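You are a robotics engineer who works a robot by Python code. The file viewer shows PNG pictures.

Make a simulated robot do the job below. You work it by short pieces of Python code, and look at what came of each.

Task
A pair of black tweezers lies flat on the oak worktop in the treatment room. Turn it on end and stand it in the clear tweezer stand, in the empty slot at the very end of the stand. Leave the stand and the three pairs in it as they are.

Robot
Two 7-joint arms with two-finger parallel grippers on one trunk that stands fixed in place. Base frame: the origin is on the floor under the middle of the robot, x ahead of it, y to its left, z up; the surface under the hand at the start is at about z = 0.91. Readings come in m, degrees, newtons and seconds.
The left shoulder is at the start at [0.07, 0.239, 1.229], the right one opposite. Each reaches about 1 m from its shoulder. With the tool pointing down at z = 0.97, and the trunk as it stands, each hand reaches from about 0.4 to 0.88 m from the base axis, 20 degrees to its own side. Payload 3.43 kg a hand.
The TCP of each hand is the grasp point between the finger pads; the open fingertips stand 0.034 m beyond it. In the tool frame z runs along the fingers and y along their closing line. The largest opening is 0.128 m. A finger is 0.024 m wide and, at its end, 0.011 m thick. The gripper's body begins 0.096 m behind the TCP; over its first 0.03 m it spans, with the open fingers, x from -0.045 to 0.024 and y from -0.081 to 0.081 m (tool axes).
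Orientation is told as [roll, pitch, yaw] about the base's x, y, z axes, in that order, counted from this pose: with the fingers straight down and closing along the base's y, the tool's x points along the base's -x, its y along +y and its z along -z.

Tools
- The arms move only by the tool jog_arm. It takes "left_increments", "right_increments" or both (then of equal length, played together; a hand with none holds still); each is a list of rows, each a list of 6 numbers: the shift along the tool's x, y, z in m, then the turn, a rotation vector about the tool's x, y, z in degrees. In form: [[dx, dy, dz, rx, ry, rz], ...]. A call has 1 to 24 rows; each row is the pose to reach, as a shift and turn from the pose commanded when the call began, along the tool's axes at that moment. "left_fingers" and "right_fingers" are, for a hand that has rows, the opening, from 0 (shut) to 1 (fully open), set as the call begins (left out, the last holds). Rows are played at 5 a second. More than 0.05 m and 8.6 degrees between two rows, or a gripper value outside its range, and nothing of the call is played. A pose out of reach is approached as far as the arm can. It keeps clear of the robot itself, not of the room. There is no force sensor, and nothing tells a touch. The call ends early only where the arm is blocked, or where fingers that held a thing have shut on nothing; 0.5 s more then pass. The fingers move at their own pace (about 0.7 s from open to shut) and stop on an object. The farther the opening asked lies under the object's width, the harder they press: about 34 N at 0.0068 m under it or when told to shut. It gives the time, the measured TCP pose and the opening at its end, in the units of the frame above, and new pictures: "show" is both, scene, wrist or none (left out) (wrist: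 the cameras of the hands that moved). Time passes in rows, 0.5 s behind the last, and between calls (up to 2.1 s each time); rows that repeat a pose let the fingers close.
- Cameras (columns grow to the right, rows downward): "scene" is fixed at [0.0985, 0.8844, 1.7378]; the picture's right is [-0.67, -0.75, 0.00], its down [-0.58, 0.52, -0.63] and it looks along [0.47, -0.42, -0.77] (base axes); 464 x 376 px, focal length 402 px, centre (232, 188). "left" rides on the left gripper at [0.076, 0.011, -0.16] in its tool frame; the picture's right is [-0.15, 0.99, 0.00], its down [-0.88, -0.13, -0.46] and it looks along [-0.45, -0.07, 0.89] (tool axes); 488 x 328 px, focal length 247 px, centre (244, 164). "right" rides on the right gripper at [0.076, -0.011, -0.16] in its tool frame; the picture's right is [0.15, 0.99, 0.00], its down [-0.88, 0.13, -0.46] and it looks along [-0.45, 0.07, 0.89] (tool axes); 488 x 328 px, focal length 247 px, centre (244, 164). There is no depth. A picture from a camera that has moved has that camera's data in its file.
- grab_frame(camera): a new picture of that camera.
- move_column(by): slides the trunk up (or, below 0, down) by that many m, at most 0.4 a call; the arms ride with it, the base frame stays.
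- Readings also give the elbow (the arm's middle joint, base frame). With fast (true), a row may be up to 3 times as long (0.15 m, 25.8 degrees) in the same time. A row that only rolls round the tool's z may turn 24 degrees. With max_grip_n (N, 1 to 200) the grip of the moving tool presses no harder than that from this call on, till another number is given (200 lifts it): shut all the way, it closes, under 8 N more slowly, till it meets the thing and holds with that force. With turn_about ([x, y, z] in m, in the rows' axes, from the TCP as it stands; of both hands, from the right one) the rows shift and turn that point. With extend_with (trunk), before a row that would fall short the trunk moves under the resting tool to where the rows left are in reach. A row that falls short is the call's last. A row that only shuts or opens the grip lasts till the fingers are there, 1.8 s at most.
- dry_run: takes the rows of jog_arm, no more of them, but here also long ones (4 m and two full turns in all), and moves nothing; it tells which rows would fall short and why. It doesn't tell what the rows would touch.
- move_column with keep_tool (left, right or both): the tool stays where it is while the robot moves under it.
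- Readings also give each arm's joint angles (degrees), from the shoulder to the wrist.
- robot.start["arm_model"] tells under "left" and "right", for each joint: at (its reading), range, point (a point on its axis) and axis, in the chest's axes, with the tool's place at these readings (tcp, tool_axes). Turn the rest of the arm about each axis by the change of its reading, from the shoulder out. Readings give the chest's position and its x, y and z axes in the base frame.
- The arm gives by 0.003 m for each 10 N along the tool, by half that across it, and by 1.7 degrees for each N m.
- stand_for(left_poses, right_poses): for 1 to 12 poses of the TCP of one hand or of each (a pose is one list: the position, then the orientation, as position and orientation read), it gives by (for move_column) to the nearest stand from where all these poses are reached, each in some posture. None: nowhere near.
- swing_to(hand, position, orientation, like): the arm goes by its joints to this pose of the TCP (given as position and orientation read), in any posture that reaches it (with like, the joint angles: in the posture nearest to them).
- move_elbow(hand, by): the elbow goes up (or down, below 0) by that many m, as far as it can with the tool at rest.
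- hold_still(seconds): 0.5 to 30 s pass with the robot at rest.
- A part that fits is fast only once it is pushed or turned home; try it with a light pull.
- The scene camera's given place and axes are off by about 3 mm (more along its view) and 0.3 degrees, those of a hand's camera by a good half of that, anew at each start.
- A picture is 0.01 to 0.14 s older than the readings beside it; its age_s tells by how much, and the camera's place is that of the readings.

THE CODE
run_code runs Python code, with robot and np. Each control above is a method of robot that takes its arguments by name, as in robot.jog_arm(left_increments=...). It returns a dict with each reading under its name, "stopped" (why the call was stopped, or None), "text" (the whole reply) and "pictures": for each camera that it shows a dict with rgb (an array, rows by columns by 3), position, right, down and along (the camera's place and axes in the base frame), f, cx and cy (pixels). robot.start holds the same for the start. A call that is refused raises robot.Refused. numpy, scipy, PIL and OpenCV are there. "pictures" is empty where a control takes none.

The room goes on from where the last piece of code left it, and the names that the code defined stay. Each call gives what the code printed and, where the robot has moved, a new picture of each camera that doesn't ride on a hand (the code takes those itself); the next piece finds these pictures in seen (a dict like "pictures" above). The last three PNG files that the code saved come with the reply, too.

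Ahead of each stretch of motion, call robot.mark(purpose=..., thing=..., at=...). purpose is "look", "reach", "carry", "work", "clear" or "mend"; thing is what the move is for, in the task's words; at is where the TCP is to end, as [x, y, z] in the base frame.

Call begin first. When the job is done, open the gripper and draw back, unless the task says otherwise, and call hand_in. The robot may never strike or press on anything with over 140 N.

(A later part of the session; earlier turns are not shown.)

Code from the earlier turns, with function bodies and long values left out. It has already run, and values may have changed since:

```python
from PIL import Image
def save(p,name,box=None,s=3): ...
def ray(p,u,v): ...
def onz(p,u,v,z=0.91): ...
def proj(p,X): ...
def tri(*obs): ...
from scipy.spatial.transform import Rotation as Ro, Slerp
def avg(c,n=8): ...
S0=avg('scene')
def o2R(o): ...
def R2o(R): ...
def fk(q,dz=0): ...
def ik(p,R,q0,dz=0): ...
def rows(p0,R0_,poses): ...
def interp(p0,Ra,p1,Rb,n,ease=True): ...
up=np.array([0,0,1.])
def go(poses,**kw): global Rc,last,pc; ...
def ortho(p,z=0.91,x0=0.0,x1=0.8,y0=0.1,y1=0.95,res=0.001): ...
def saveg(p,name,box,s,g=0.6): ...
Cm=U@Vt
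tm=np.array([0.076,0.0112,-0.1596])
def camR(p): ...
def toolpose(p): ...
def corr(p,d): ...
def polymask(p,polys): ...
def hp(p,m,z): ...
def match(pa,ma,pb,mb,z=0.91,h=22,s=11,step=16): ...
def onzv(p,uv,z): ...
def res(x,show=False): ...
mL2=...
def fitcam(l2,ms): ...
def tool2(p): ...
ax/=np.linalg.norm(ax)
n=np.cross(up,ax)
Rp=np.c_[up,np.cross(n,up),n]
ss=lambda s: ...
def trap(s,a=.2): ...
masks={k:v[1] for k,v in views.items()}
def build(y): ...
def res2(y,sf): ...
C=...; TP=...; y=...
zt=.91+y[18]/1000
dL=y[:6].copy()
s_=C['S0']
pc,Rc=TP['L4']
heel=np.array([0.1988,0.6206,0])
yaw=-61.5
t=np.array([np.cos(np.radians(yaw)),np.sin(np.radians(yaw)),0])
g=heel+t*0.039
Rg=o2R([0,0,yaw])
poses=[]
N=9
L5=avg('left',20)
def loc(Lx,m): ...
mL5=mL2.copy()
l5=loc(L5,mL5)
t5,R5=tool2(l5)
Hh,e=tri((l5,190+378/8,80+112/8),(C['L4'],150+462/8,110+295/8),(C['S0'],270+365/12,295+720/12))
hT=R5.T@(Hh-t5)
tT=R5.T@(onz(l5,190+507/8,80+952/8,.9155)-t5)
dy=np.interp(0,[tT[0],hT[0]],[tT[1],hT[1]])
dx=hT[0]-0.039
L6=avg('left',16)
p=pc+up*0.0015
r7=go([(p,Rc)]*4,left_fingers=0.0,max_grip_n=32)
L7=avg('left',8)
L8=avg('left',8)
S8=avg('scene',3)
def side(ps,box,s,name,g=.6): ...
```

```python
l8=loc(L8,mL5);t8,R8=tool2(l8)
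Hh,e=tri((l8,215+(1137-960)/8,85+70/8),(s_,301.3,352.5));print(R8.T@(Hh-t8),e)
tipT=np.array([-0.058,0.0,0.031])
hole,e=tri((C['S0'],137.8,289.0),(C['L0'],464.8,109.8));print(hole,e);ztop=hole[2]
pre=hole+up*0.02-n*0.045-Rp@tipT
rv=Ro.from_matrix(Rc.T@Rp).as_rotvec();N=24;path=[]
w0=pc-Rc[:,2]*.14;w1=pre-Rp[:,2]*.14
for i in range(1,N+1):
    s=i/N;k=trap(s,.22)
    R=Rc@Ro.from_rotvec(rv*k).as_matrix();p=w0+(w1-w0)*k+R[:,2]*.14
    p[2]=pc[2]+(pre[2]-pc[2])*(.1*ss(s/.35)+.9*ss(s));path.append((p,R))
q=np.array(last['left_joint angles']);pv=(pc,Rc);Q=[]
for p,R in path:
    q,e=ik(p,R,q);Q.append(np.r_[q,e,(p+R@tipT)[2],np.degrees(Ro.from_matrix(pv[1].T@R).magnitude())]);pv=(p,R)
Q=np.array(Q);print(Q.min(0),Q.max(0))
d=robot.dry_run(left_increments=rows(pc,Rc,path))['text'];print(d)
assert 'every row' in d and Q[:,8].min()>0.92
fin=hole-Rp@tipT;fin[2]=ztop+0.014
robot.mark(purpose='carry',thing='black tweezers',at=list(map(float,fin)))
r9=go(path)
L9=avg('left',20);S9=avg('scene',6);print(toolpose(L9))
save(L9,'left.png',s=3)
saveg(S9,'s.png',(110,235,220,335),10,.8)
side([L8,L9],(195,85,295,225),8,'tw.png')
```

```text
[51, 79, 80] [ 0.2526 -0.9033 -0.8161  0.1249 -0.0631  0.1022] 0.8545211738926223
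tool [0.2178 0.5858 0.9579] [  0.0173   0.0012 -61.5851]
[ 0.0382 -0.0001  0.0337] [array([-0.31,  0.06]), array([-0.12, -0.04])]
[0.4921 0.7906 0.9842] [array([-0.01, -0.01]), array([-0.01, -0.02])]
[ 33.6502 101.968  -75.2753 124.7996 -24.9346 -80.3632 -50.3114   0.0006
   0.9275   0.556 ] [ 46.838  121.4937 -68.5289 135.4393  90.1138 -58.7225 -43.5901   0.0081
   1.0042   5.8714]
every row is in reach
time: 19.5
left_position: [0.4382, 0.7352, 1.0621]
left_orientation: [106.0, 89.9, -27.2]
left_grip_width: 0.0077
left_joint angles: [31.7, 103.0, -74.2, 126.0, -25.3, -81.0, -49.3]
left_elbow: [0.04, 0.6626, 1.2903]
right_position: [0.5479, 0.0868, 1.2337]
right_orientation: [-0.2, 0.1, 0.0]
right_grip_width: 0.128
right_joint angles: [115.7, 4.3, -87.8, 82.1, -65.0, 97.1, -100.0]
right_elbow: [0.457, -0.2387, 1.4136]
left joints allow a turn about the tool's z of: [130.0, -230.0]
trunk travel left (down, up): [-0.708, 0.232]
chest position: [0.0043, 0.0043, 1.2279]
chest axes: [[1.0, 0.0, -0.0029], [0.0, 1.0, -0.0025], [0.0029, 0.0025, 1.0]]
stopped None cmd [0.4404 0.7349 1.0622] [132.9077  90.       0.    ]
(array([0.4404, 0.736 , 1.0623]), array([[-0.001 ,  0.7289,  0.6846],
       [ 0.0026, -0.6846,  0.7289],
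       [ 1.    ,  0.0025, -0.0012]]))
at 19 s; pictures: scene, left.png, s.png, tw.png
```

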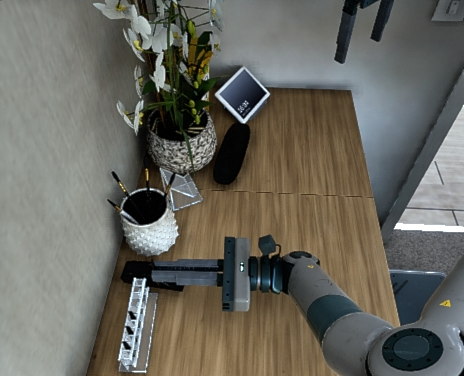

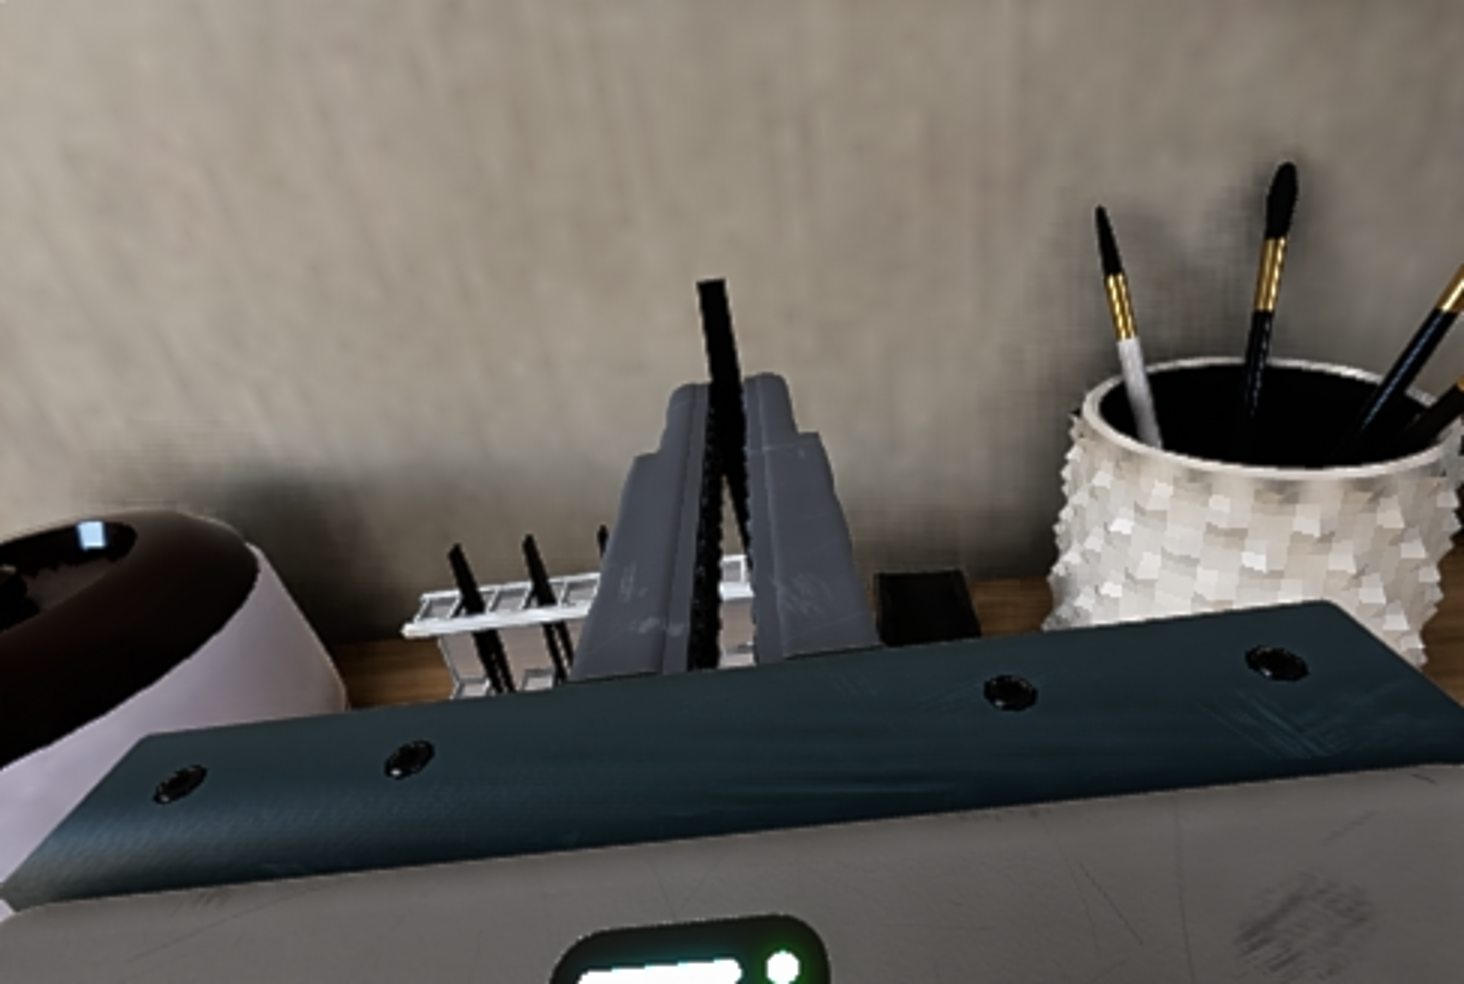

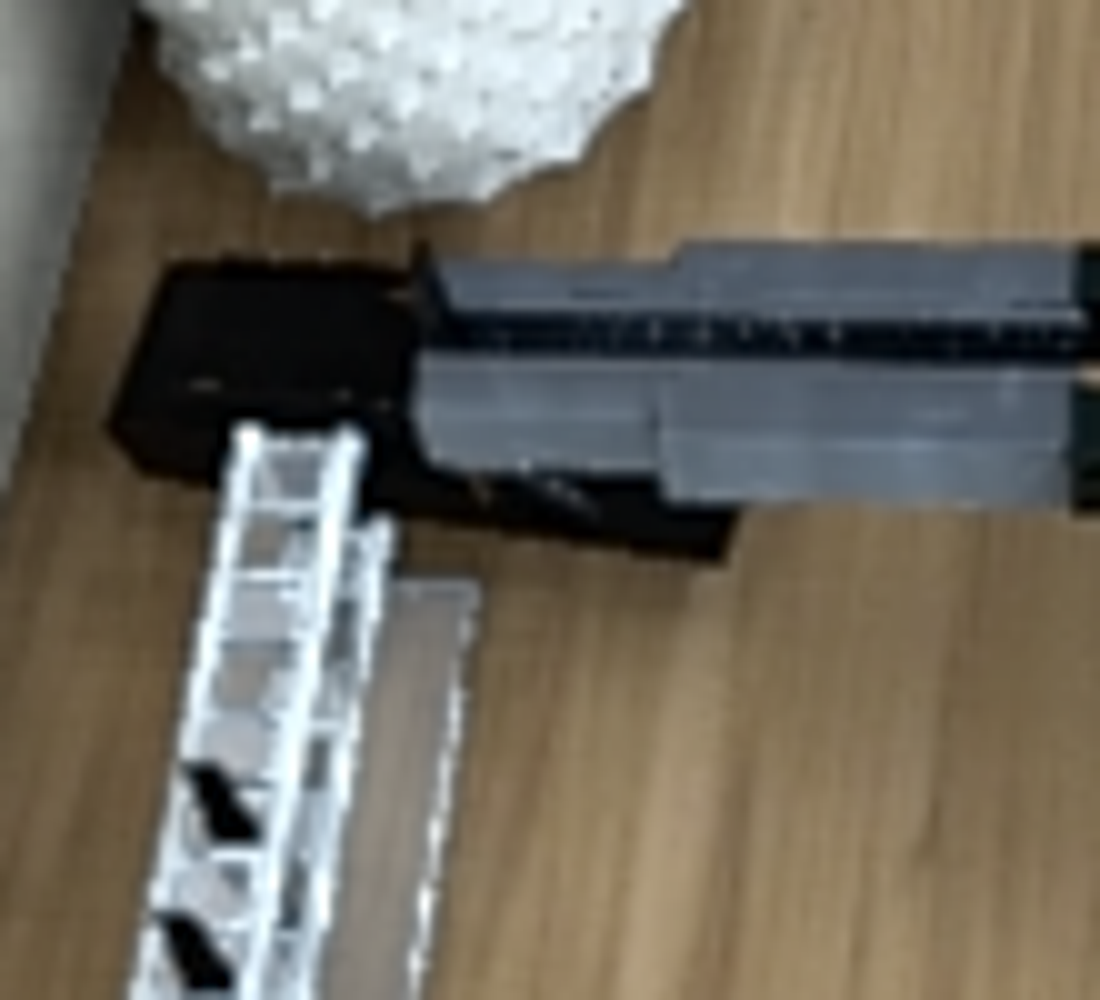

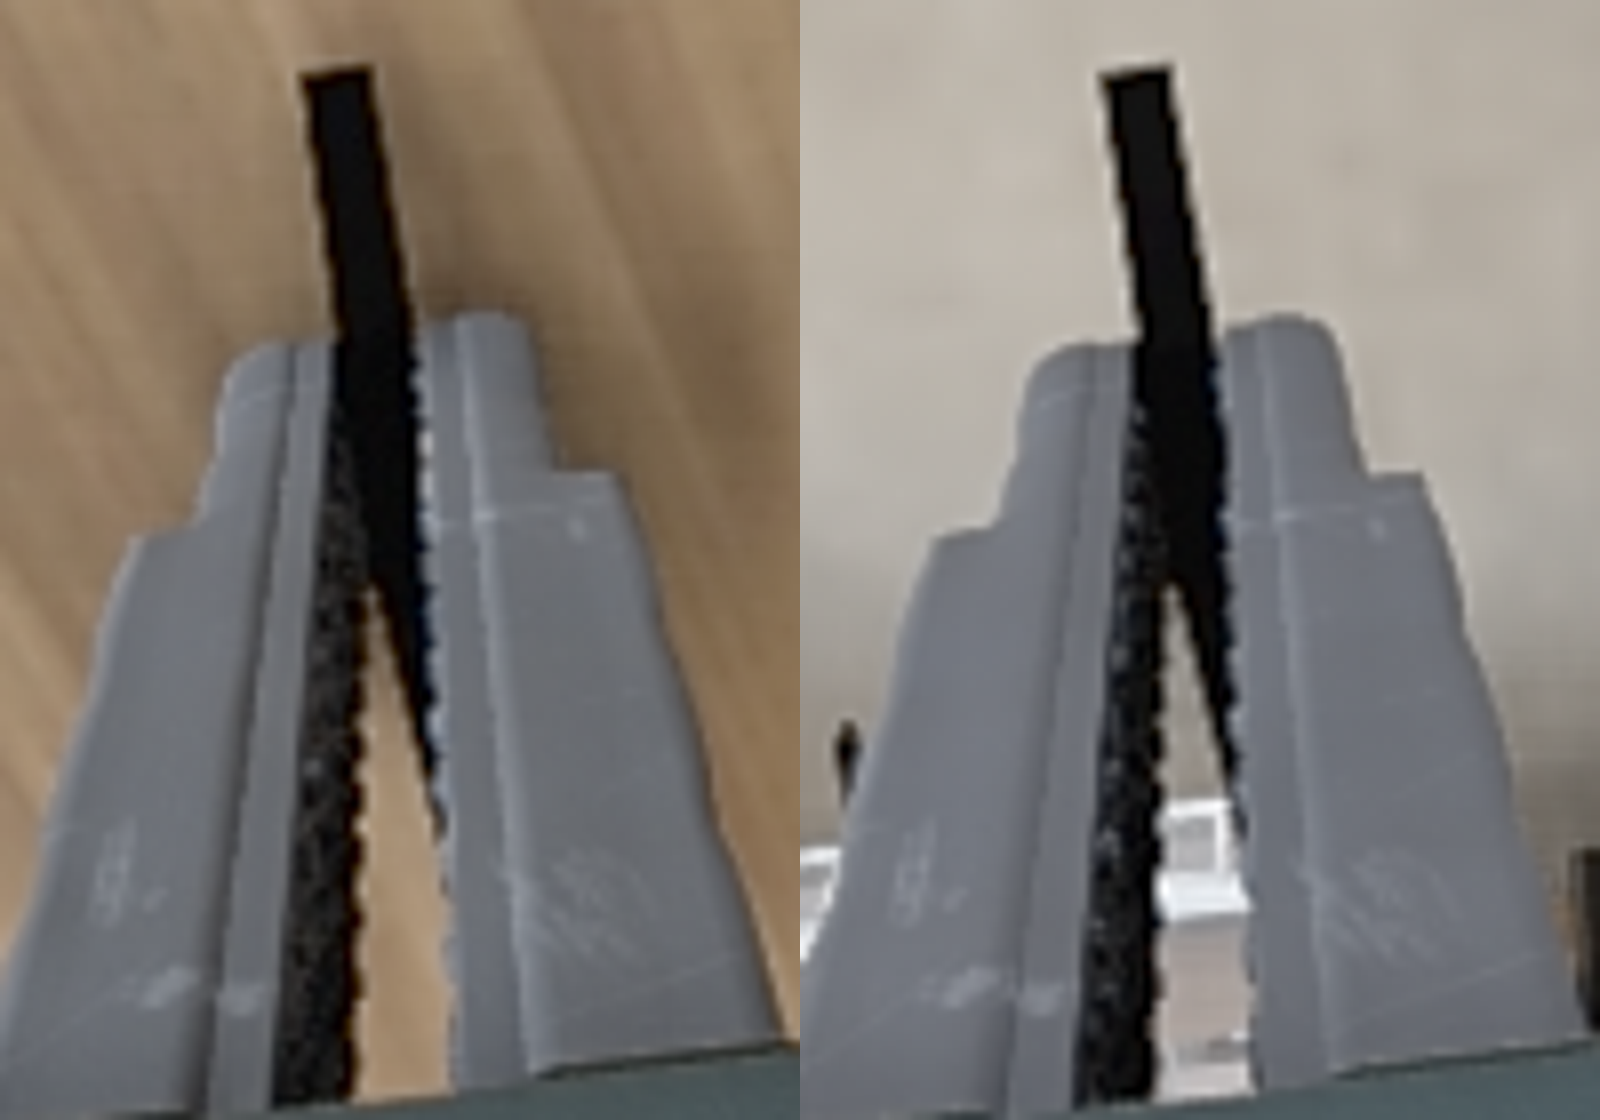

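```python
from PIL import ImageDraw
def overlay(p,cam,box,s,name,polys,pts,g=.7):
    im=Image.fromarray((255*(p['rgb']/255.)**g).astype(np.uint8)).crop(box);im=im.resize((im.width*s,im.height*s),Image.BICUBIC);d=ImageDraw.Draw(im)
    f=lambda X:tuple((proj(cam,X)-box[:2])*s)
    for pl in polys: d.line([f(X) for X in pl+[pl[0]]],fill=(255,0,0))
    for X in pts: u,v=f(X);d.ellipse([u-3,v-3,u+3,v+3],outline=(0,255,0))
    im.save(name)
sq=lambda c,h=.0067:[c+ax*a*h+n*b*h for a,b in((1,1),(1,-1),(-1,-1),(-1,1))]
l9=corr(L9,dL);t9,R9=toolpose(L9)
pitch=0.0265
holes=[sq(hole-ax*pitch*i) for i in range(5)]
def model(t,R): return [[t+R@[.012,sy*.0039,.034],t+R@[.012,sy*.0149,.034],t+R@[-.012,sy*.0149,.034],t+R@[-.012,sy*.0039,.034]] for sy in(1,-1)],[t+R@tipT,t+R@[.0388,0,.031]]
a,b=model(t9,R9)
overlay(L9,l9,(125,165,275,240),10,'l.png',holes+[sq(hole-up*.041)],b,1)
overlay(S9,s_,(125,250,180,305),20,'s.png',holes+a,b,.5)
print('heel',R9.T@(tri((l9,237.1,93.7),(s_,152.1,259.7))[0]-t9))
print('near end front corner',tri((l9,135,209),(s_,131,359.8)),'back',tri((l9,140.5,198.5),(s_,119,359.5)))
for uv in ((247.6,190),(244,186),(244,195.5)):
    X=onz(l9,*uv,ztop)-hole;print(uv,X@ax,X@n)
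```

```text
heel [0.0396 0.001  0.0282]
near end front corner (array([0.3861, 0.8748, 0.986 ]), [array([-0.67,  0.66]), array([-0.33, -0.44])]) back (array([0.3997, 0.8904, 0.9866]), [array([-0.1 ,  0.09]), array([-0.05, -0.07])])
(247.6, 190) -0.007612576234271384 0.003450168667799785
(244, 186) -0.011687247325990522 0.012932925284881908
(244, 195.5) -0.011808902156925965 -0.006660718837514786
at 19 s; pictures: l.png, s.png
```

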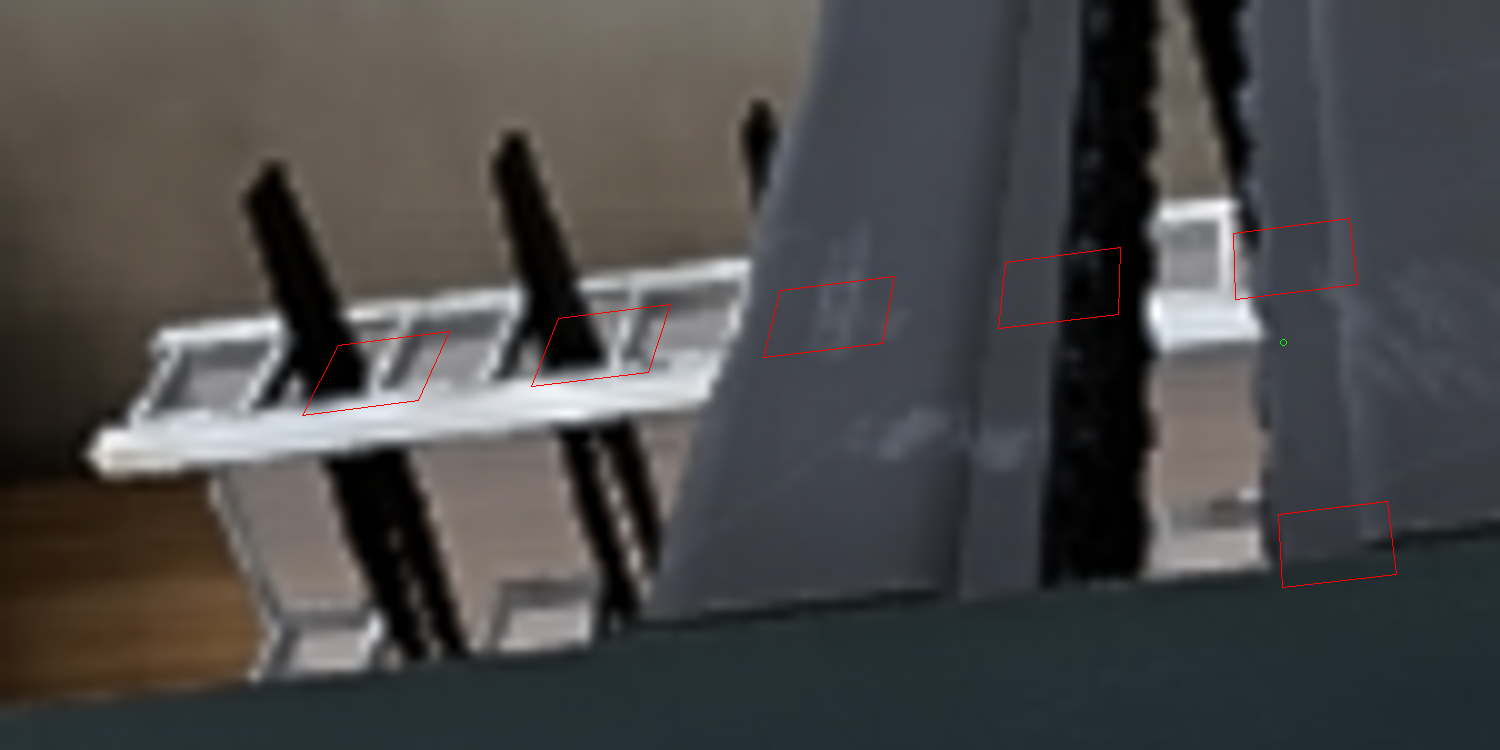

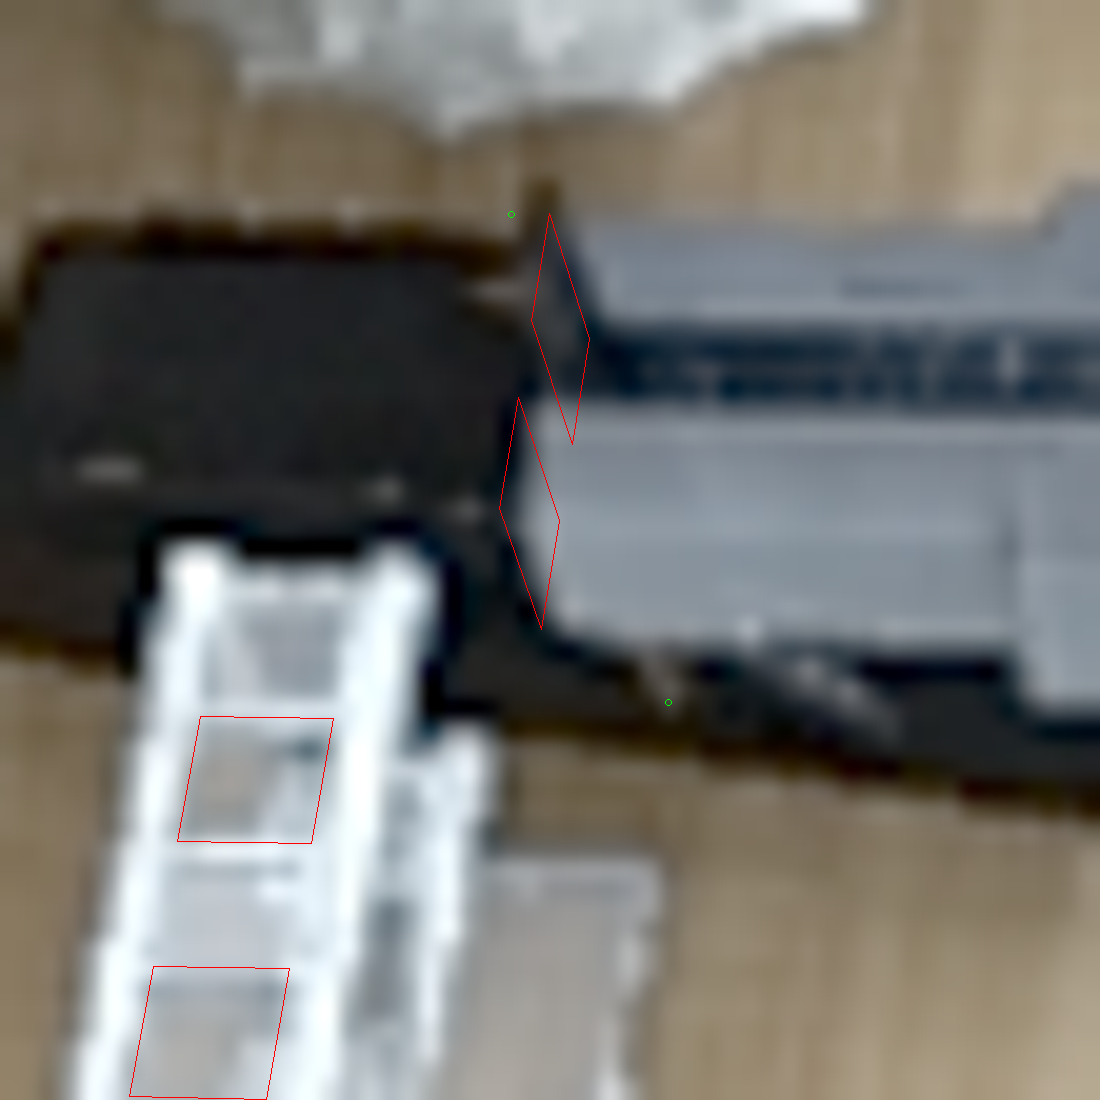

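```python
p0=pc.copy();poses=[]
for a,b in ((.12,0),(.42,.05),(.74,.25),(.94,.62),(1,.9),(1,1)):
    poses.append((p0+(n*0.047-ax*0.0003)*a-up*0.016*b,Rp))
r10=go(poses)
L10=avg('left',20);S10=avg('scene',6);t10,R10=toolpose(L10);print(t10)
pitch=0.0276;holes=[sq(hole-ax*pitch*i) for i in range(5)]
a,b=model(t10,R10);l10=corr(L10,dL)
overlay(L10,l10,(115,165,285,240),9,'l.png',holes,b,1)
overlay(S10,s_,(118,255,163,305),20,'s.png',holes,b,.8)
print('tip-hole',[(b[0]-hole)@w for w in (ax,n,up)])
side([S0,S10],(122,262,157,302),20,'c.png',1)
```

```text
time: 21.0
left_position: [0.4721, 0.7693, 1.0468]
left_orientation: [100.3, 89.9, -32.7]
left_grip_width: 0.0077
left_joint angles: [31.9, 99.4, -72.1, 116.9, -25.1, -74.9, -49.2]
left_elbow: [0.0569, 0.6661, 1.2643]
right_position: [0.5478, 0.0868, 1.2337]
right_orientation: [-0.2, 0.1, 0.0]
right_grip_width: 0.128
right_joint angles: [115.7, 4.3, -87.8, 82.2, -65.0, 97.1, -100.0]
right_elbow: [0.4567, -0.2392, 1.4141]
left joints allow a turn about the tool's z of: [130.0, -230.0]
trunk travel left (down, up): [-0.708, 0.232]
chest position: [0.0044, 0.0044, 1.2279]
chest axes: [[1.0, 0.0, -0.003], [0.0, 1.0, -0.0025], [0.003, 0.0025, 1.0]]
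stopped None cmd [0.4721 0.7695 1.0462] [132.9077  90.       0.    ]
[0.4718 0.7698 1.0476]
tip-hole [np.float64(-0.0004948718397302011), np.float64(0.0018821609833704338), np.float64(0.0053573880887660685)]
at 21 s; pictures: scene, l.png, s.png, c.png
```

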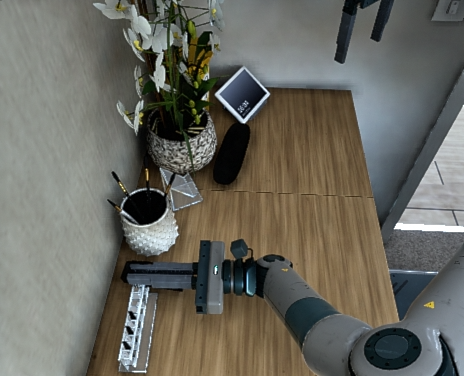

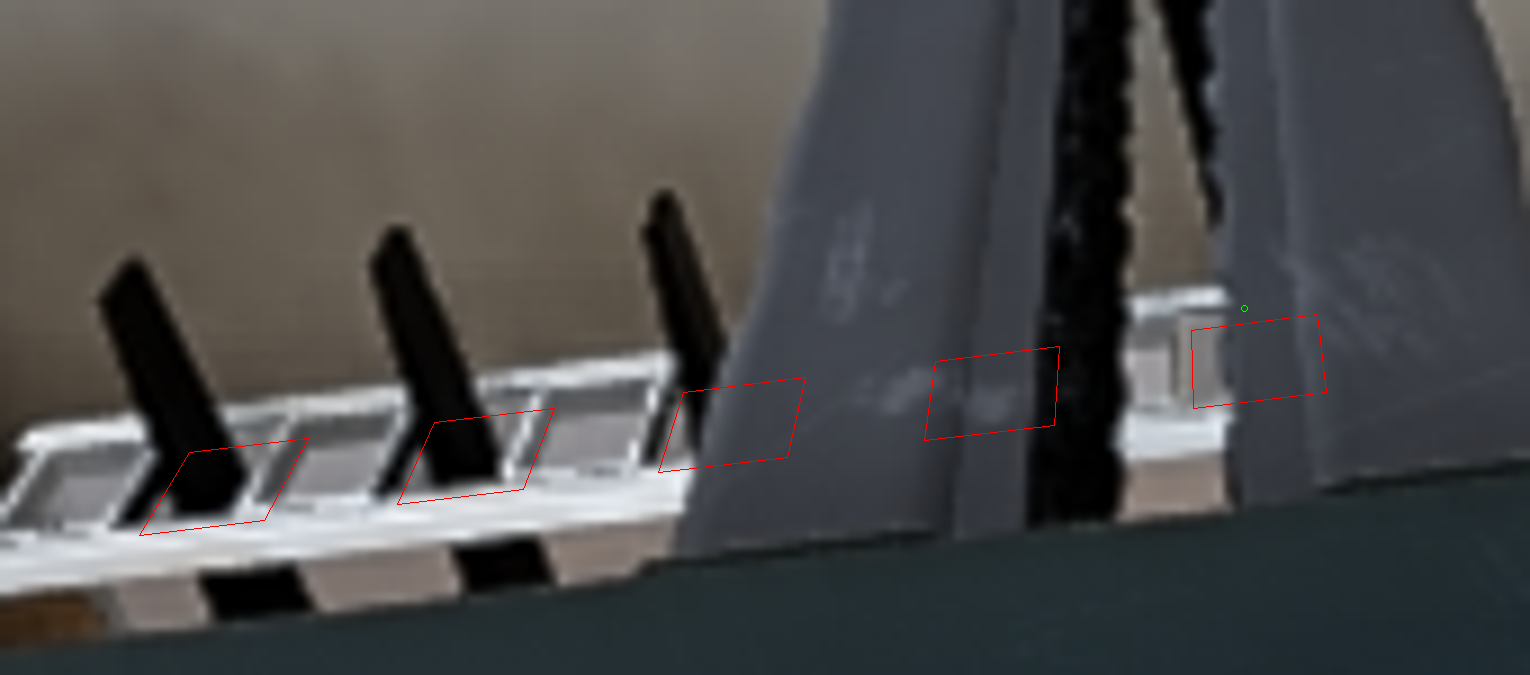

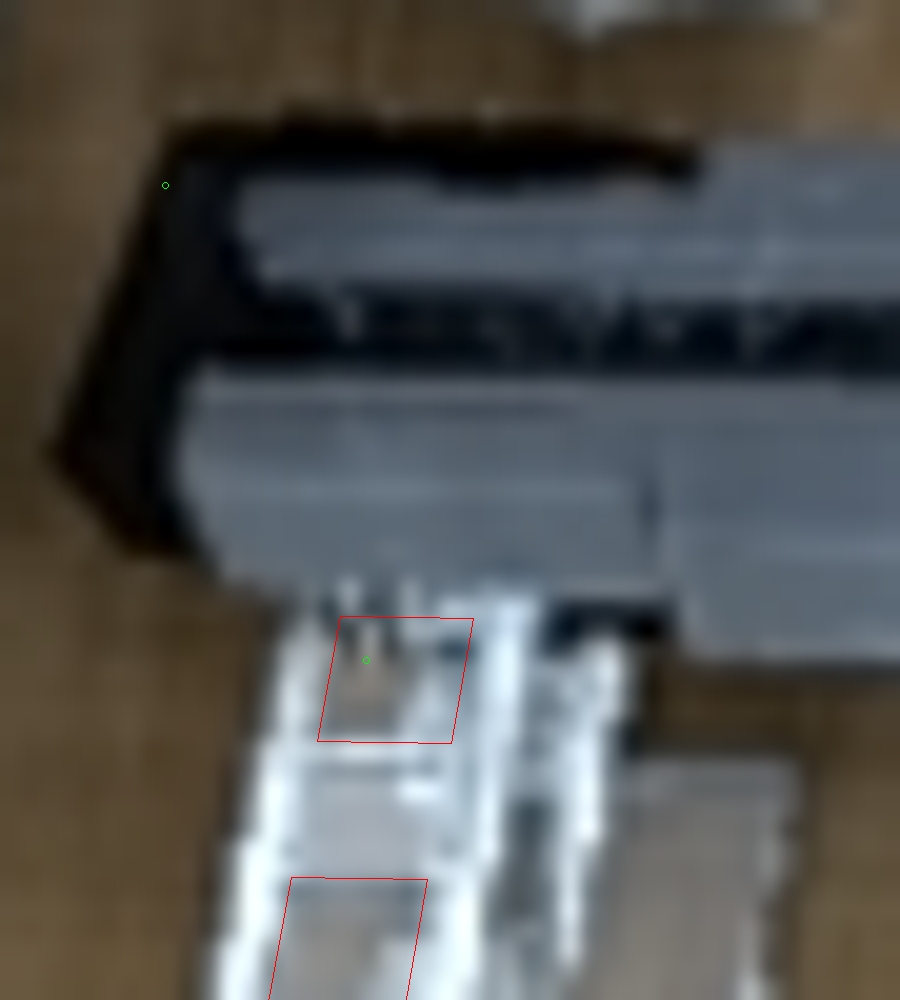

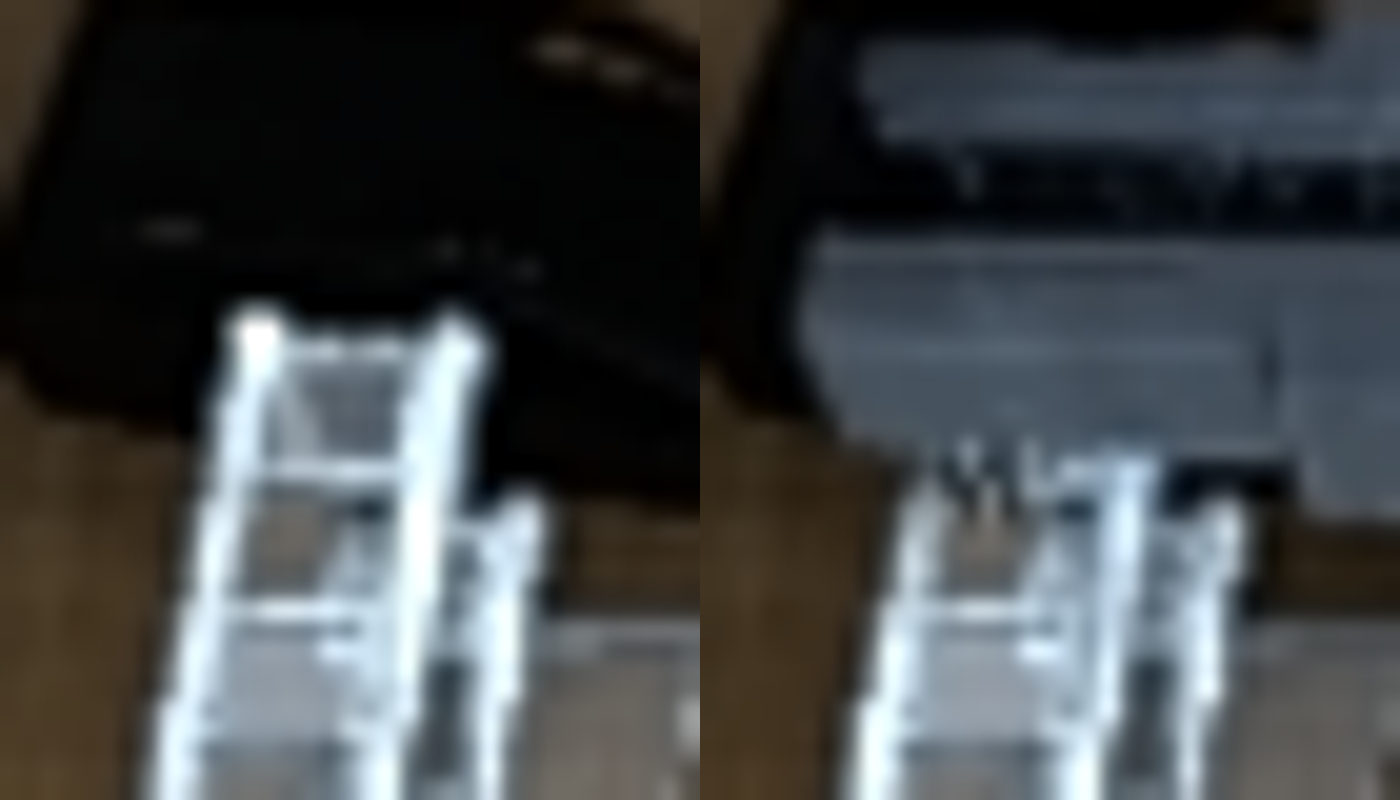

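```python
p0=pc.copy();N=10
poses=[(p0+(-n*0.001-ax*0.0005)*min(1,i/2)-up*0.0475*ss(i/N),Rp) for i in range(1,N+1)]
r11=go(poses)
L11=avg('left',20);S11=avg('scene',6);t11,R11=toolpose(L11);print(t11)
a,b=model(t11,R11);l11=corr(L11,dL)
overlay(L11,l11,(85,80,300,240),7,'l.png',holes+[sq(hole-up*.041)],b,.8)
side([S0,S11],(112,262,172,376),10,'c.png',.8)
```

```text
time: 23.3
left_position: [0.4692, 0.7687, 0.9989]
left_orientation: [98.7, 89.9, -34.3]
left_grip_width: 0.0077
left_joint angles: [29.4, 94.9, -74.6, 113.1, -28.9, -77.2, -45.6]
left_elbow: [0.0729, 0.6681, 1.238]
right_position: [0.5479, 0.0868, 1.2337]
right_orientation: [-0.2, 0.1, 0.0]
right_grip_width: 0.128
right_joint angles: [115.7, 4.3, -87.8, 82.2, -65.0, 97.1, -100.0]
right_elbow: [0.4567, -0.2392, 1.4141]
left joints allow a turn about the tool's z of: [120.0, -220.0]
trunk travel left (down, up): [-0.708, 0.232]
chest position: [0.0045, 0.0044, 1.2279]
chest axes: [[1.0, 0.0, -0.0031], [0.0, 1.0, -0.0026], [0.0031, 0.0026, 1.0]]
stopped None cmd [0.4711 0.7691 0.9987] [132.9077  90.       0.    ]
[0.4714 0.7692 0.9997]
at 23 s; pictures: scene, l.png, c.png
```

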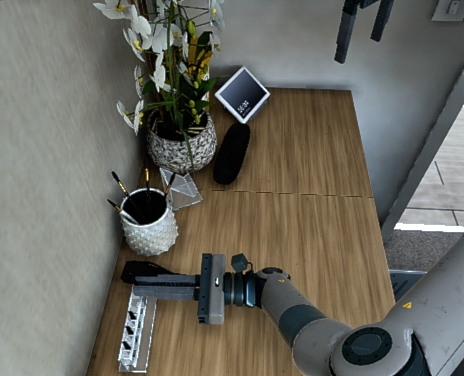

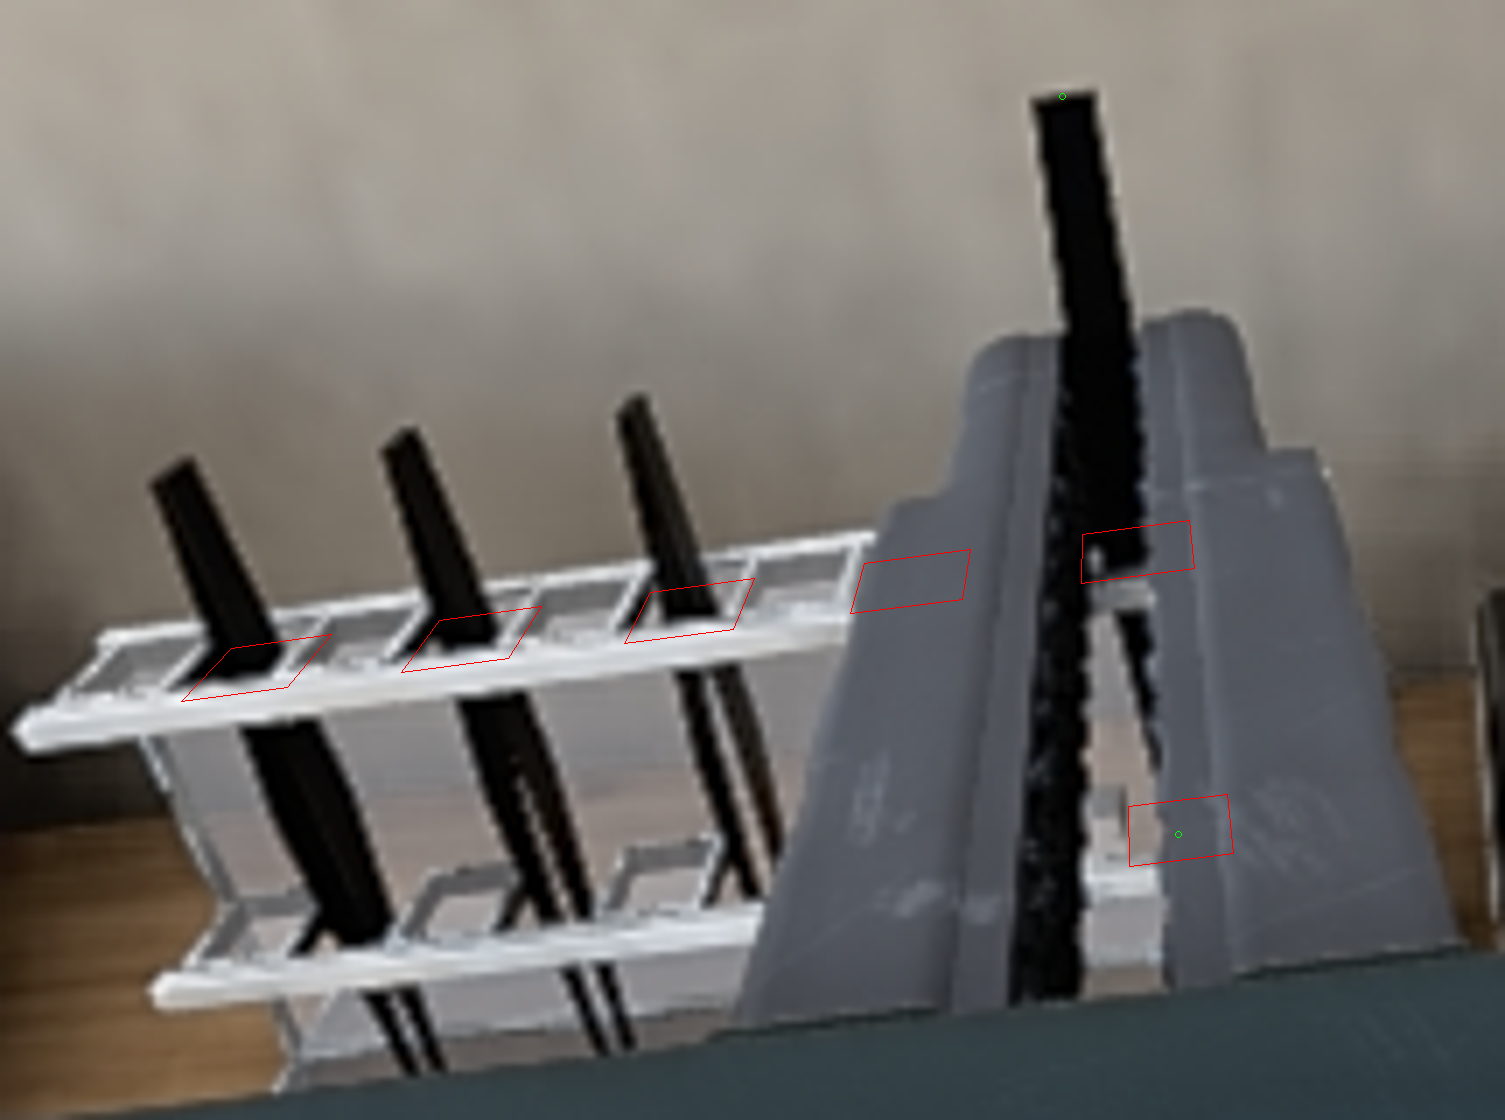

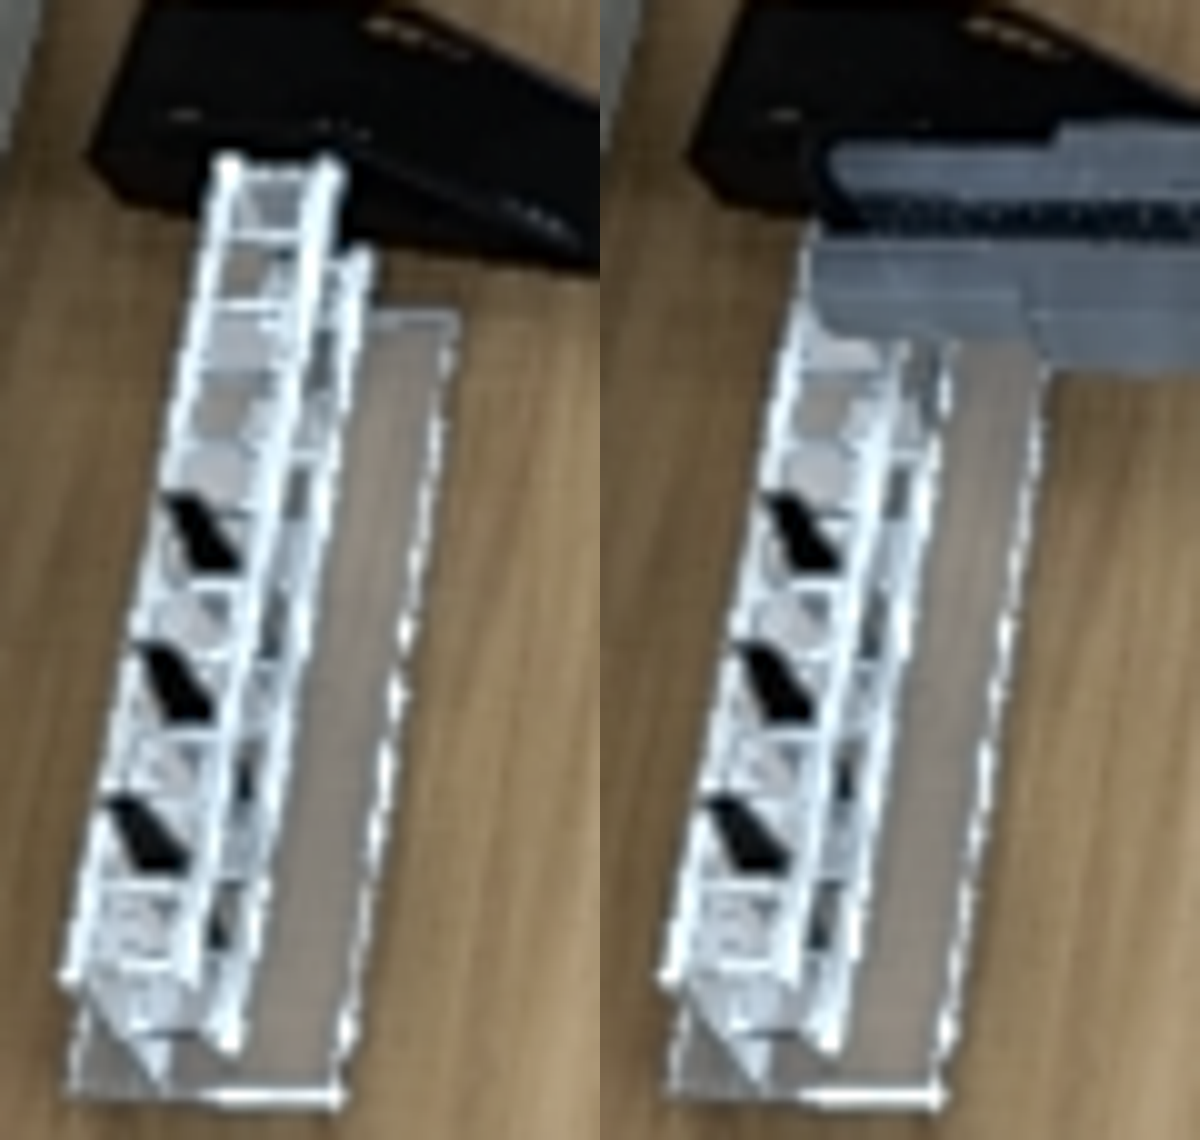

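```python
end=pc-n*0.09+up*0.06
robot.mark(purpose='clear',thing='black tweezers',at=list(map(float,end)))
r12=go([(pc,Rp)],left_fingers=0.2)
L12=avg('left',16);S12=avg('scene',4)
saveg(L12,'l.png',(85,80,300,240),7,.8)
side([S0,S12],(112,262,172,376),10,'c.png',.8)
```

```text
time: 23.9
left_position: [0.4689, 0.7682, 0.9992]
left_orientation: [59.0, 89.9, -74.0]
left_grip_width: 0.0258
left_joint angles: [29.4, 95.0, -74.6, 113.2, -28.8, -77.2, -45.7]
left_elbow: [0.0741, 0.6697, 1.2393]
right_position: [0.5479, 0.0867, 1.2337]
right_orientation: [-0.2, 0.1, 0.0]
right_grip_width: 0.128
right_joint angles: [115.7, 4.3, -87.8, 82.2, -65.0, 97.1, -100.0]
right_elbow: [0.4567, -0.2392, 1.4141]
left joints allow a turn about the tool's z of: [120.0, -220.0]
trunk travel left (down, up): [-0.708, 0.232]
chest position: [0.0044, 0.0044, 1.2279]
chest axes: [[1.0, 0.0, -0.003], [0.0, 1.0, -0.0025], [0.003, 0.0025, 1.0]]
stopped None cmd [0.4711 0.7691 0.9987] [132.9077  90.       0.    ]
at 24 s; pictures: scene, l.png, c.png
```

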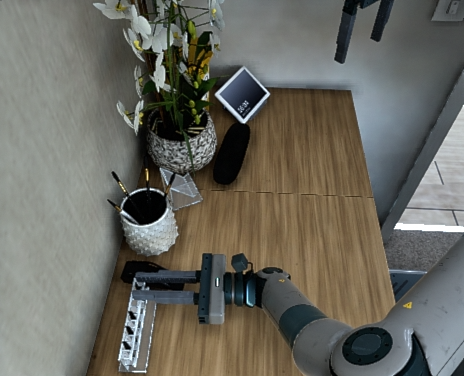

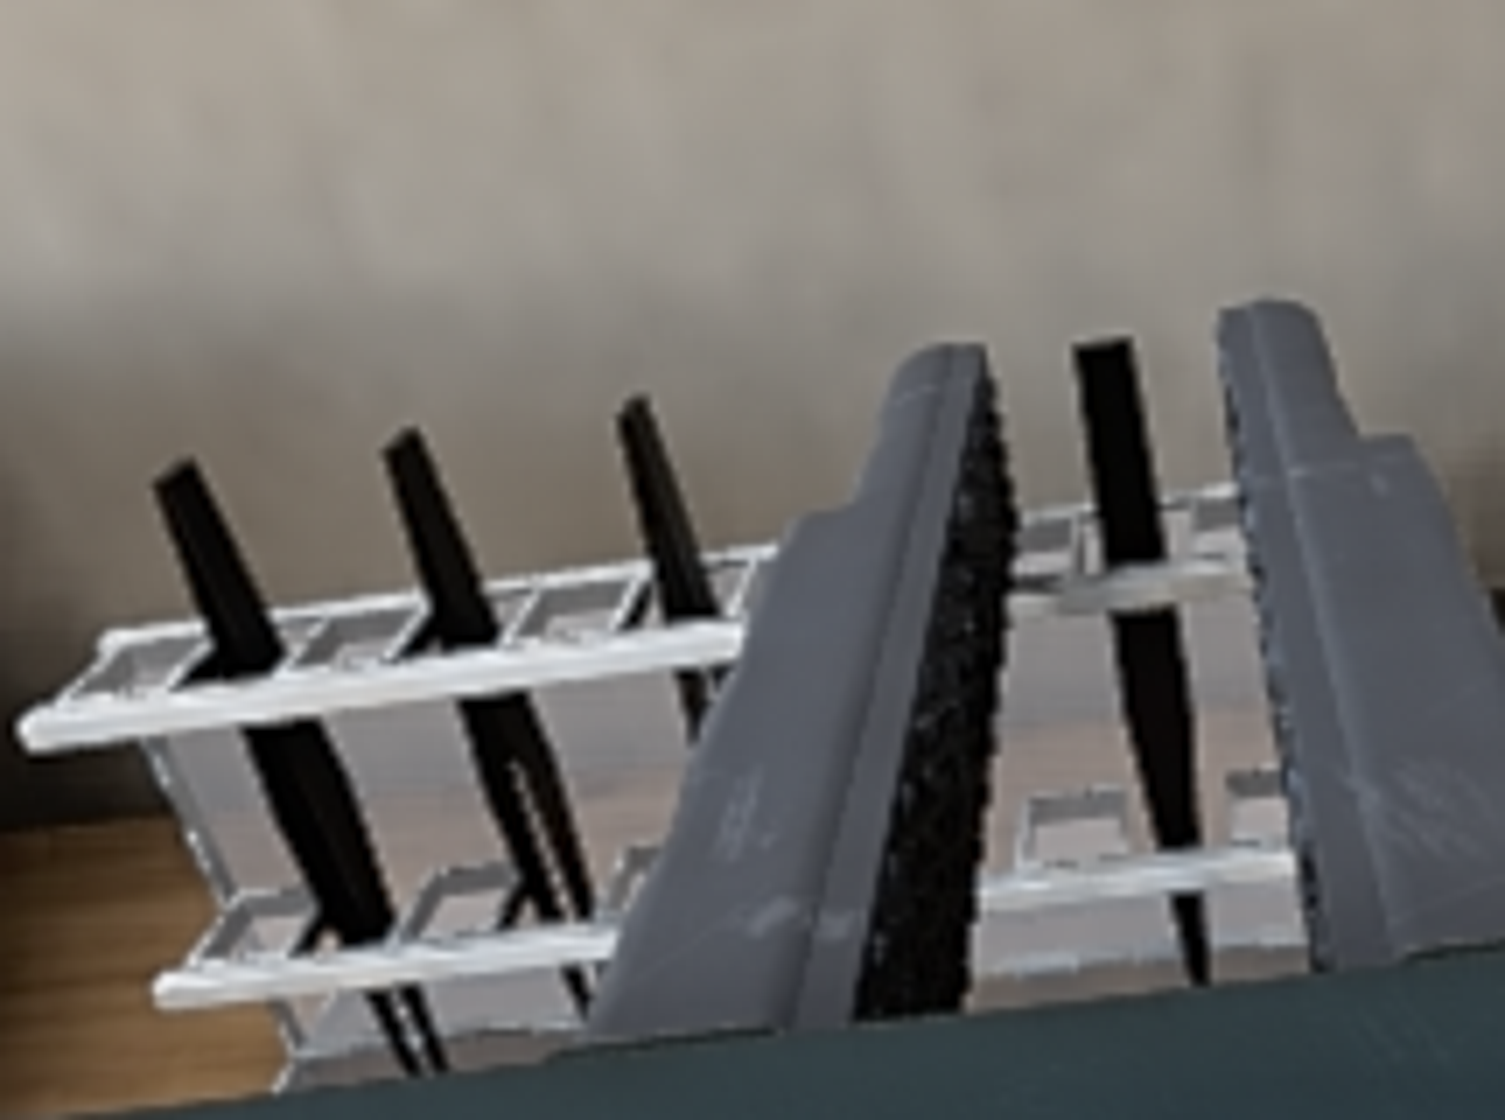

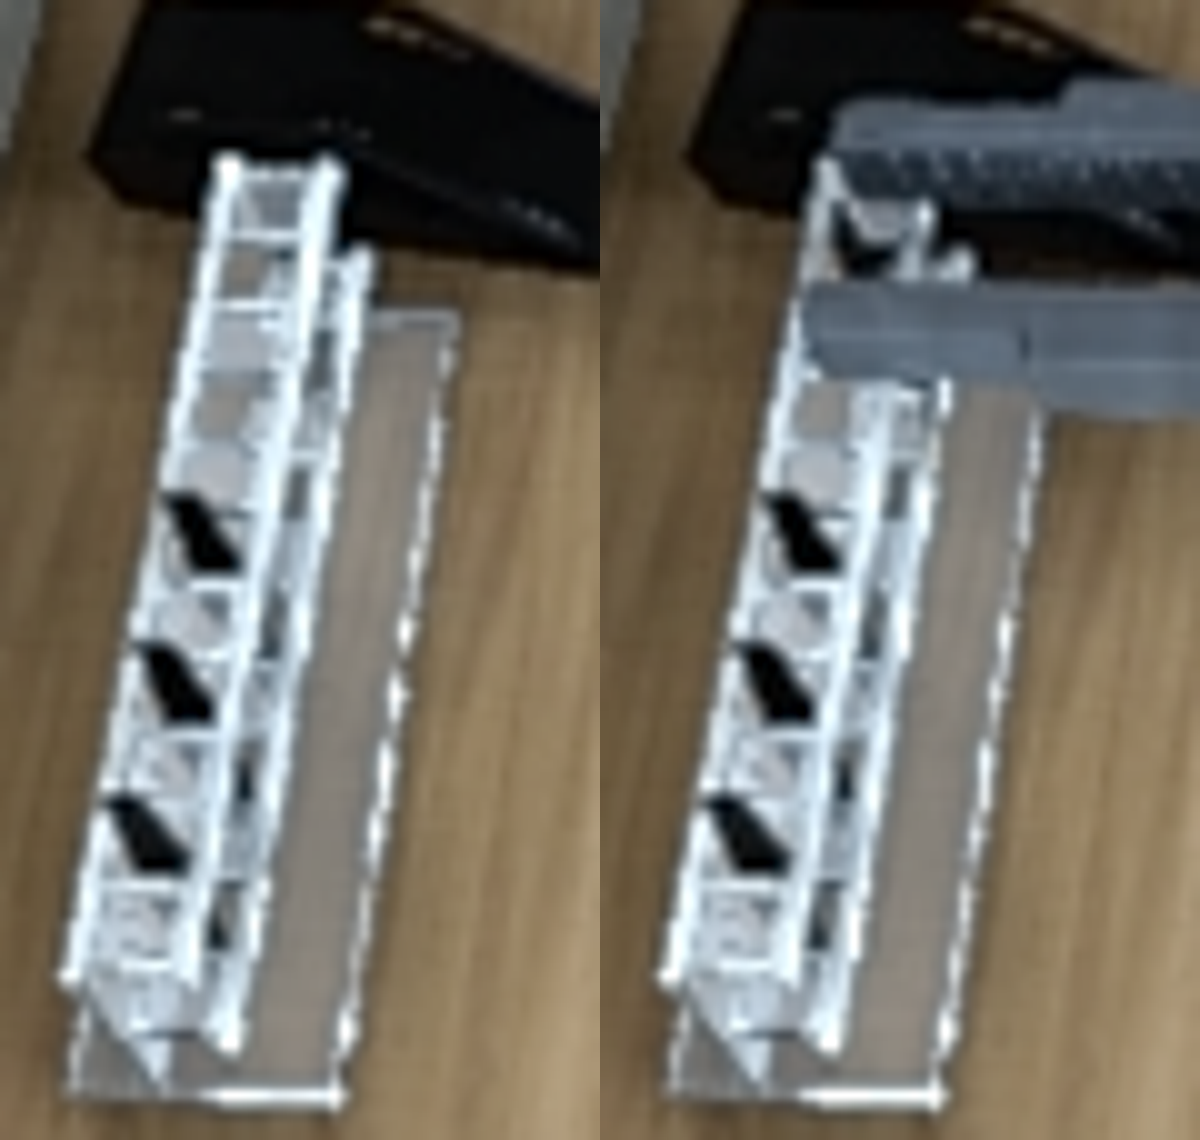

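```python
r13=go(interp(pc,Rp,end,Rp,8),left_fingers=0.4)
L13=avg('left',16);S13=avg('scene',4)
save(L13,'left.png',s=3)
side([S0,S13],(112,262,172,376),10,'c.png',.8)
```

```text
time: 26.2
left_position: [0.4098, 0.7034, 1.0595]
left_orientation: [28.3, 89.7, -104.8]
left_grip_width: 0.0505
left_joint angles: [31.2, 103.8, -77.9, 132.6, -27.6, -87.6, -48.9]
left_elbow: [0.0381, 0.6643, 1.2924]
right_position: [0.548, 0.0869, 1.2336]
right_orientation: [-0.2, 0.1, 0.0]
right_grip_width: 0.128
right_joint angles: [115.6, 4.2, -87.9, 82.2, -65.1, 97.0, -100.0]
right_elbow: [0.4598, -0.2412, 1.4176]
left joints allow a turn about the tool's z of: [130.0, -230.0]
trunk travel left (down, up): [-0.708, 0.232]
chest position: [0.0028, 0.0031, 1.2289]
chest axes: [[1.0, 0.0, -0.0029], [0.0, 1.0, -0.0024], [0.0029, 0.0024, 1.0]]
stopped None cmd [0.4098 0.7032 1.0587] [132.9077  90.       0.    ]
at 26 s; pictures: scene, left.png, c.png
```

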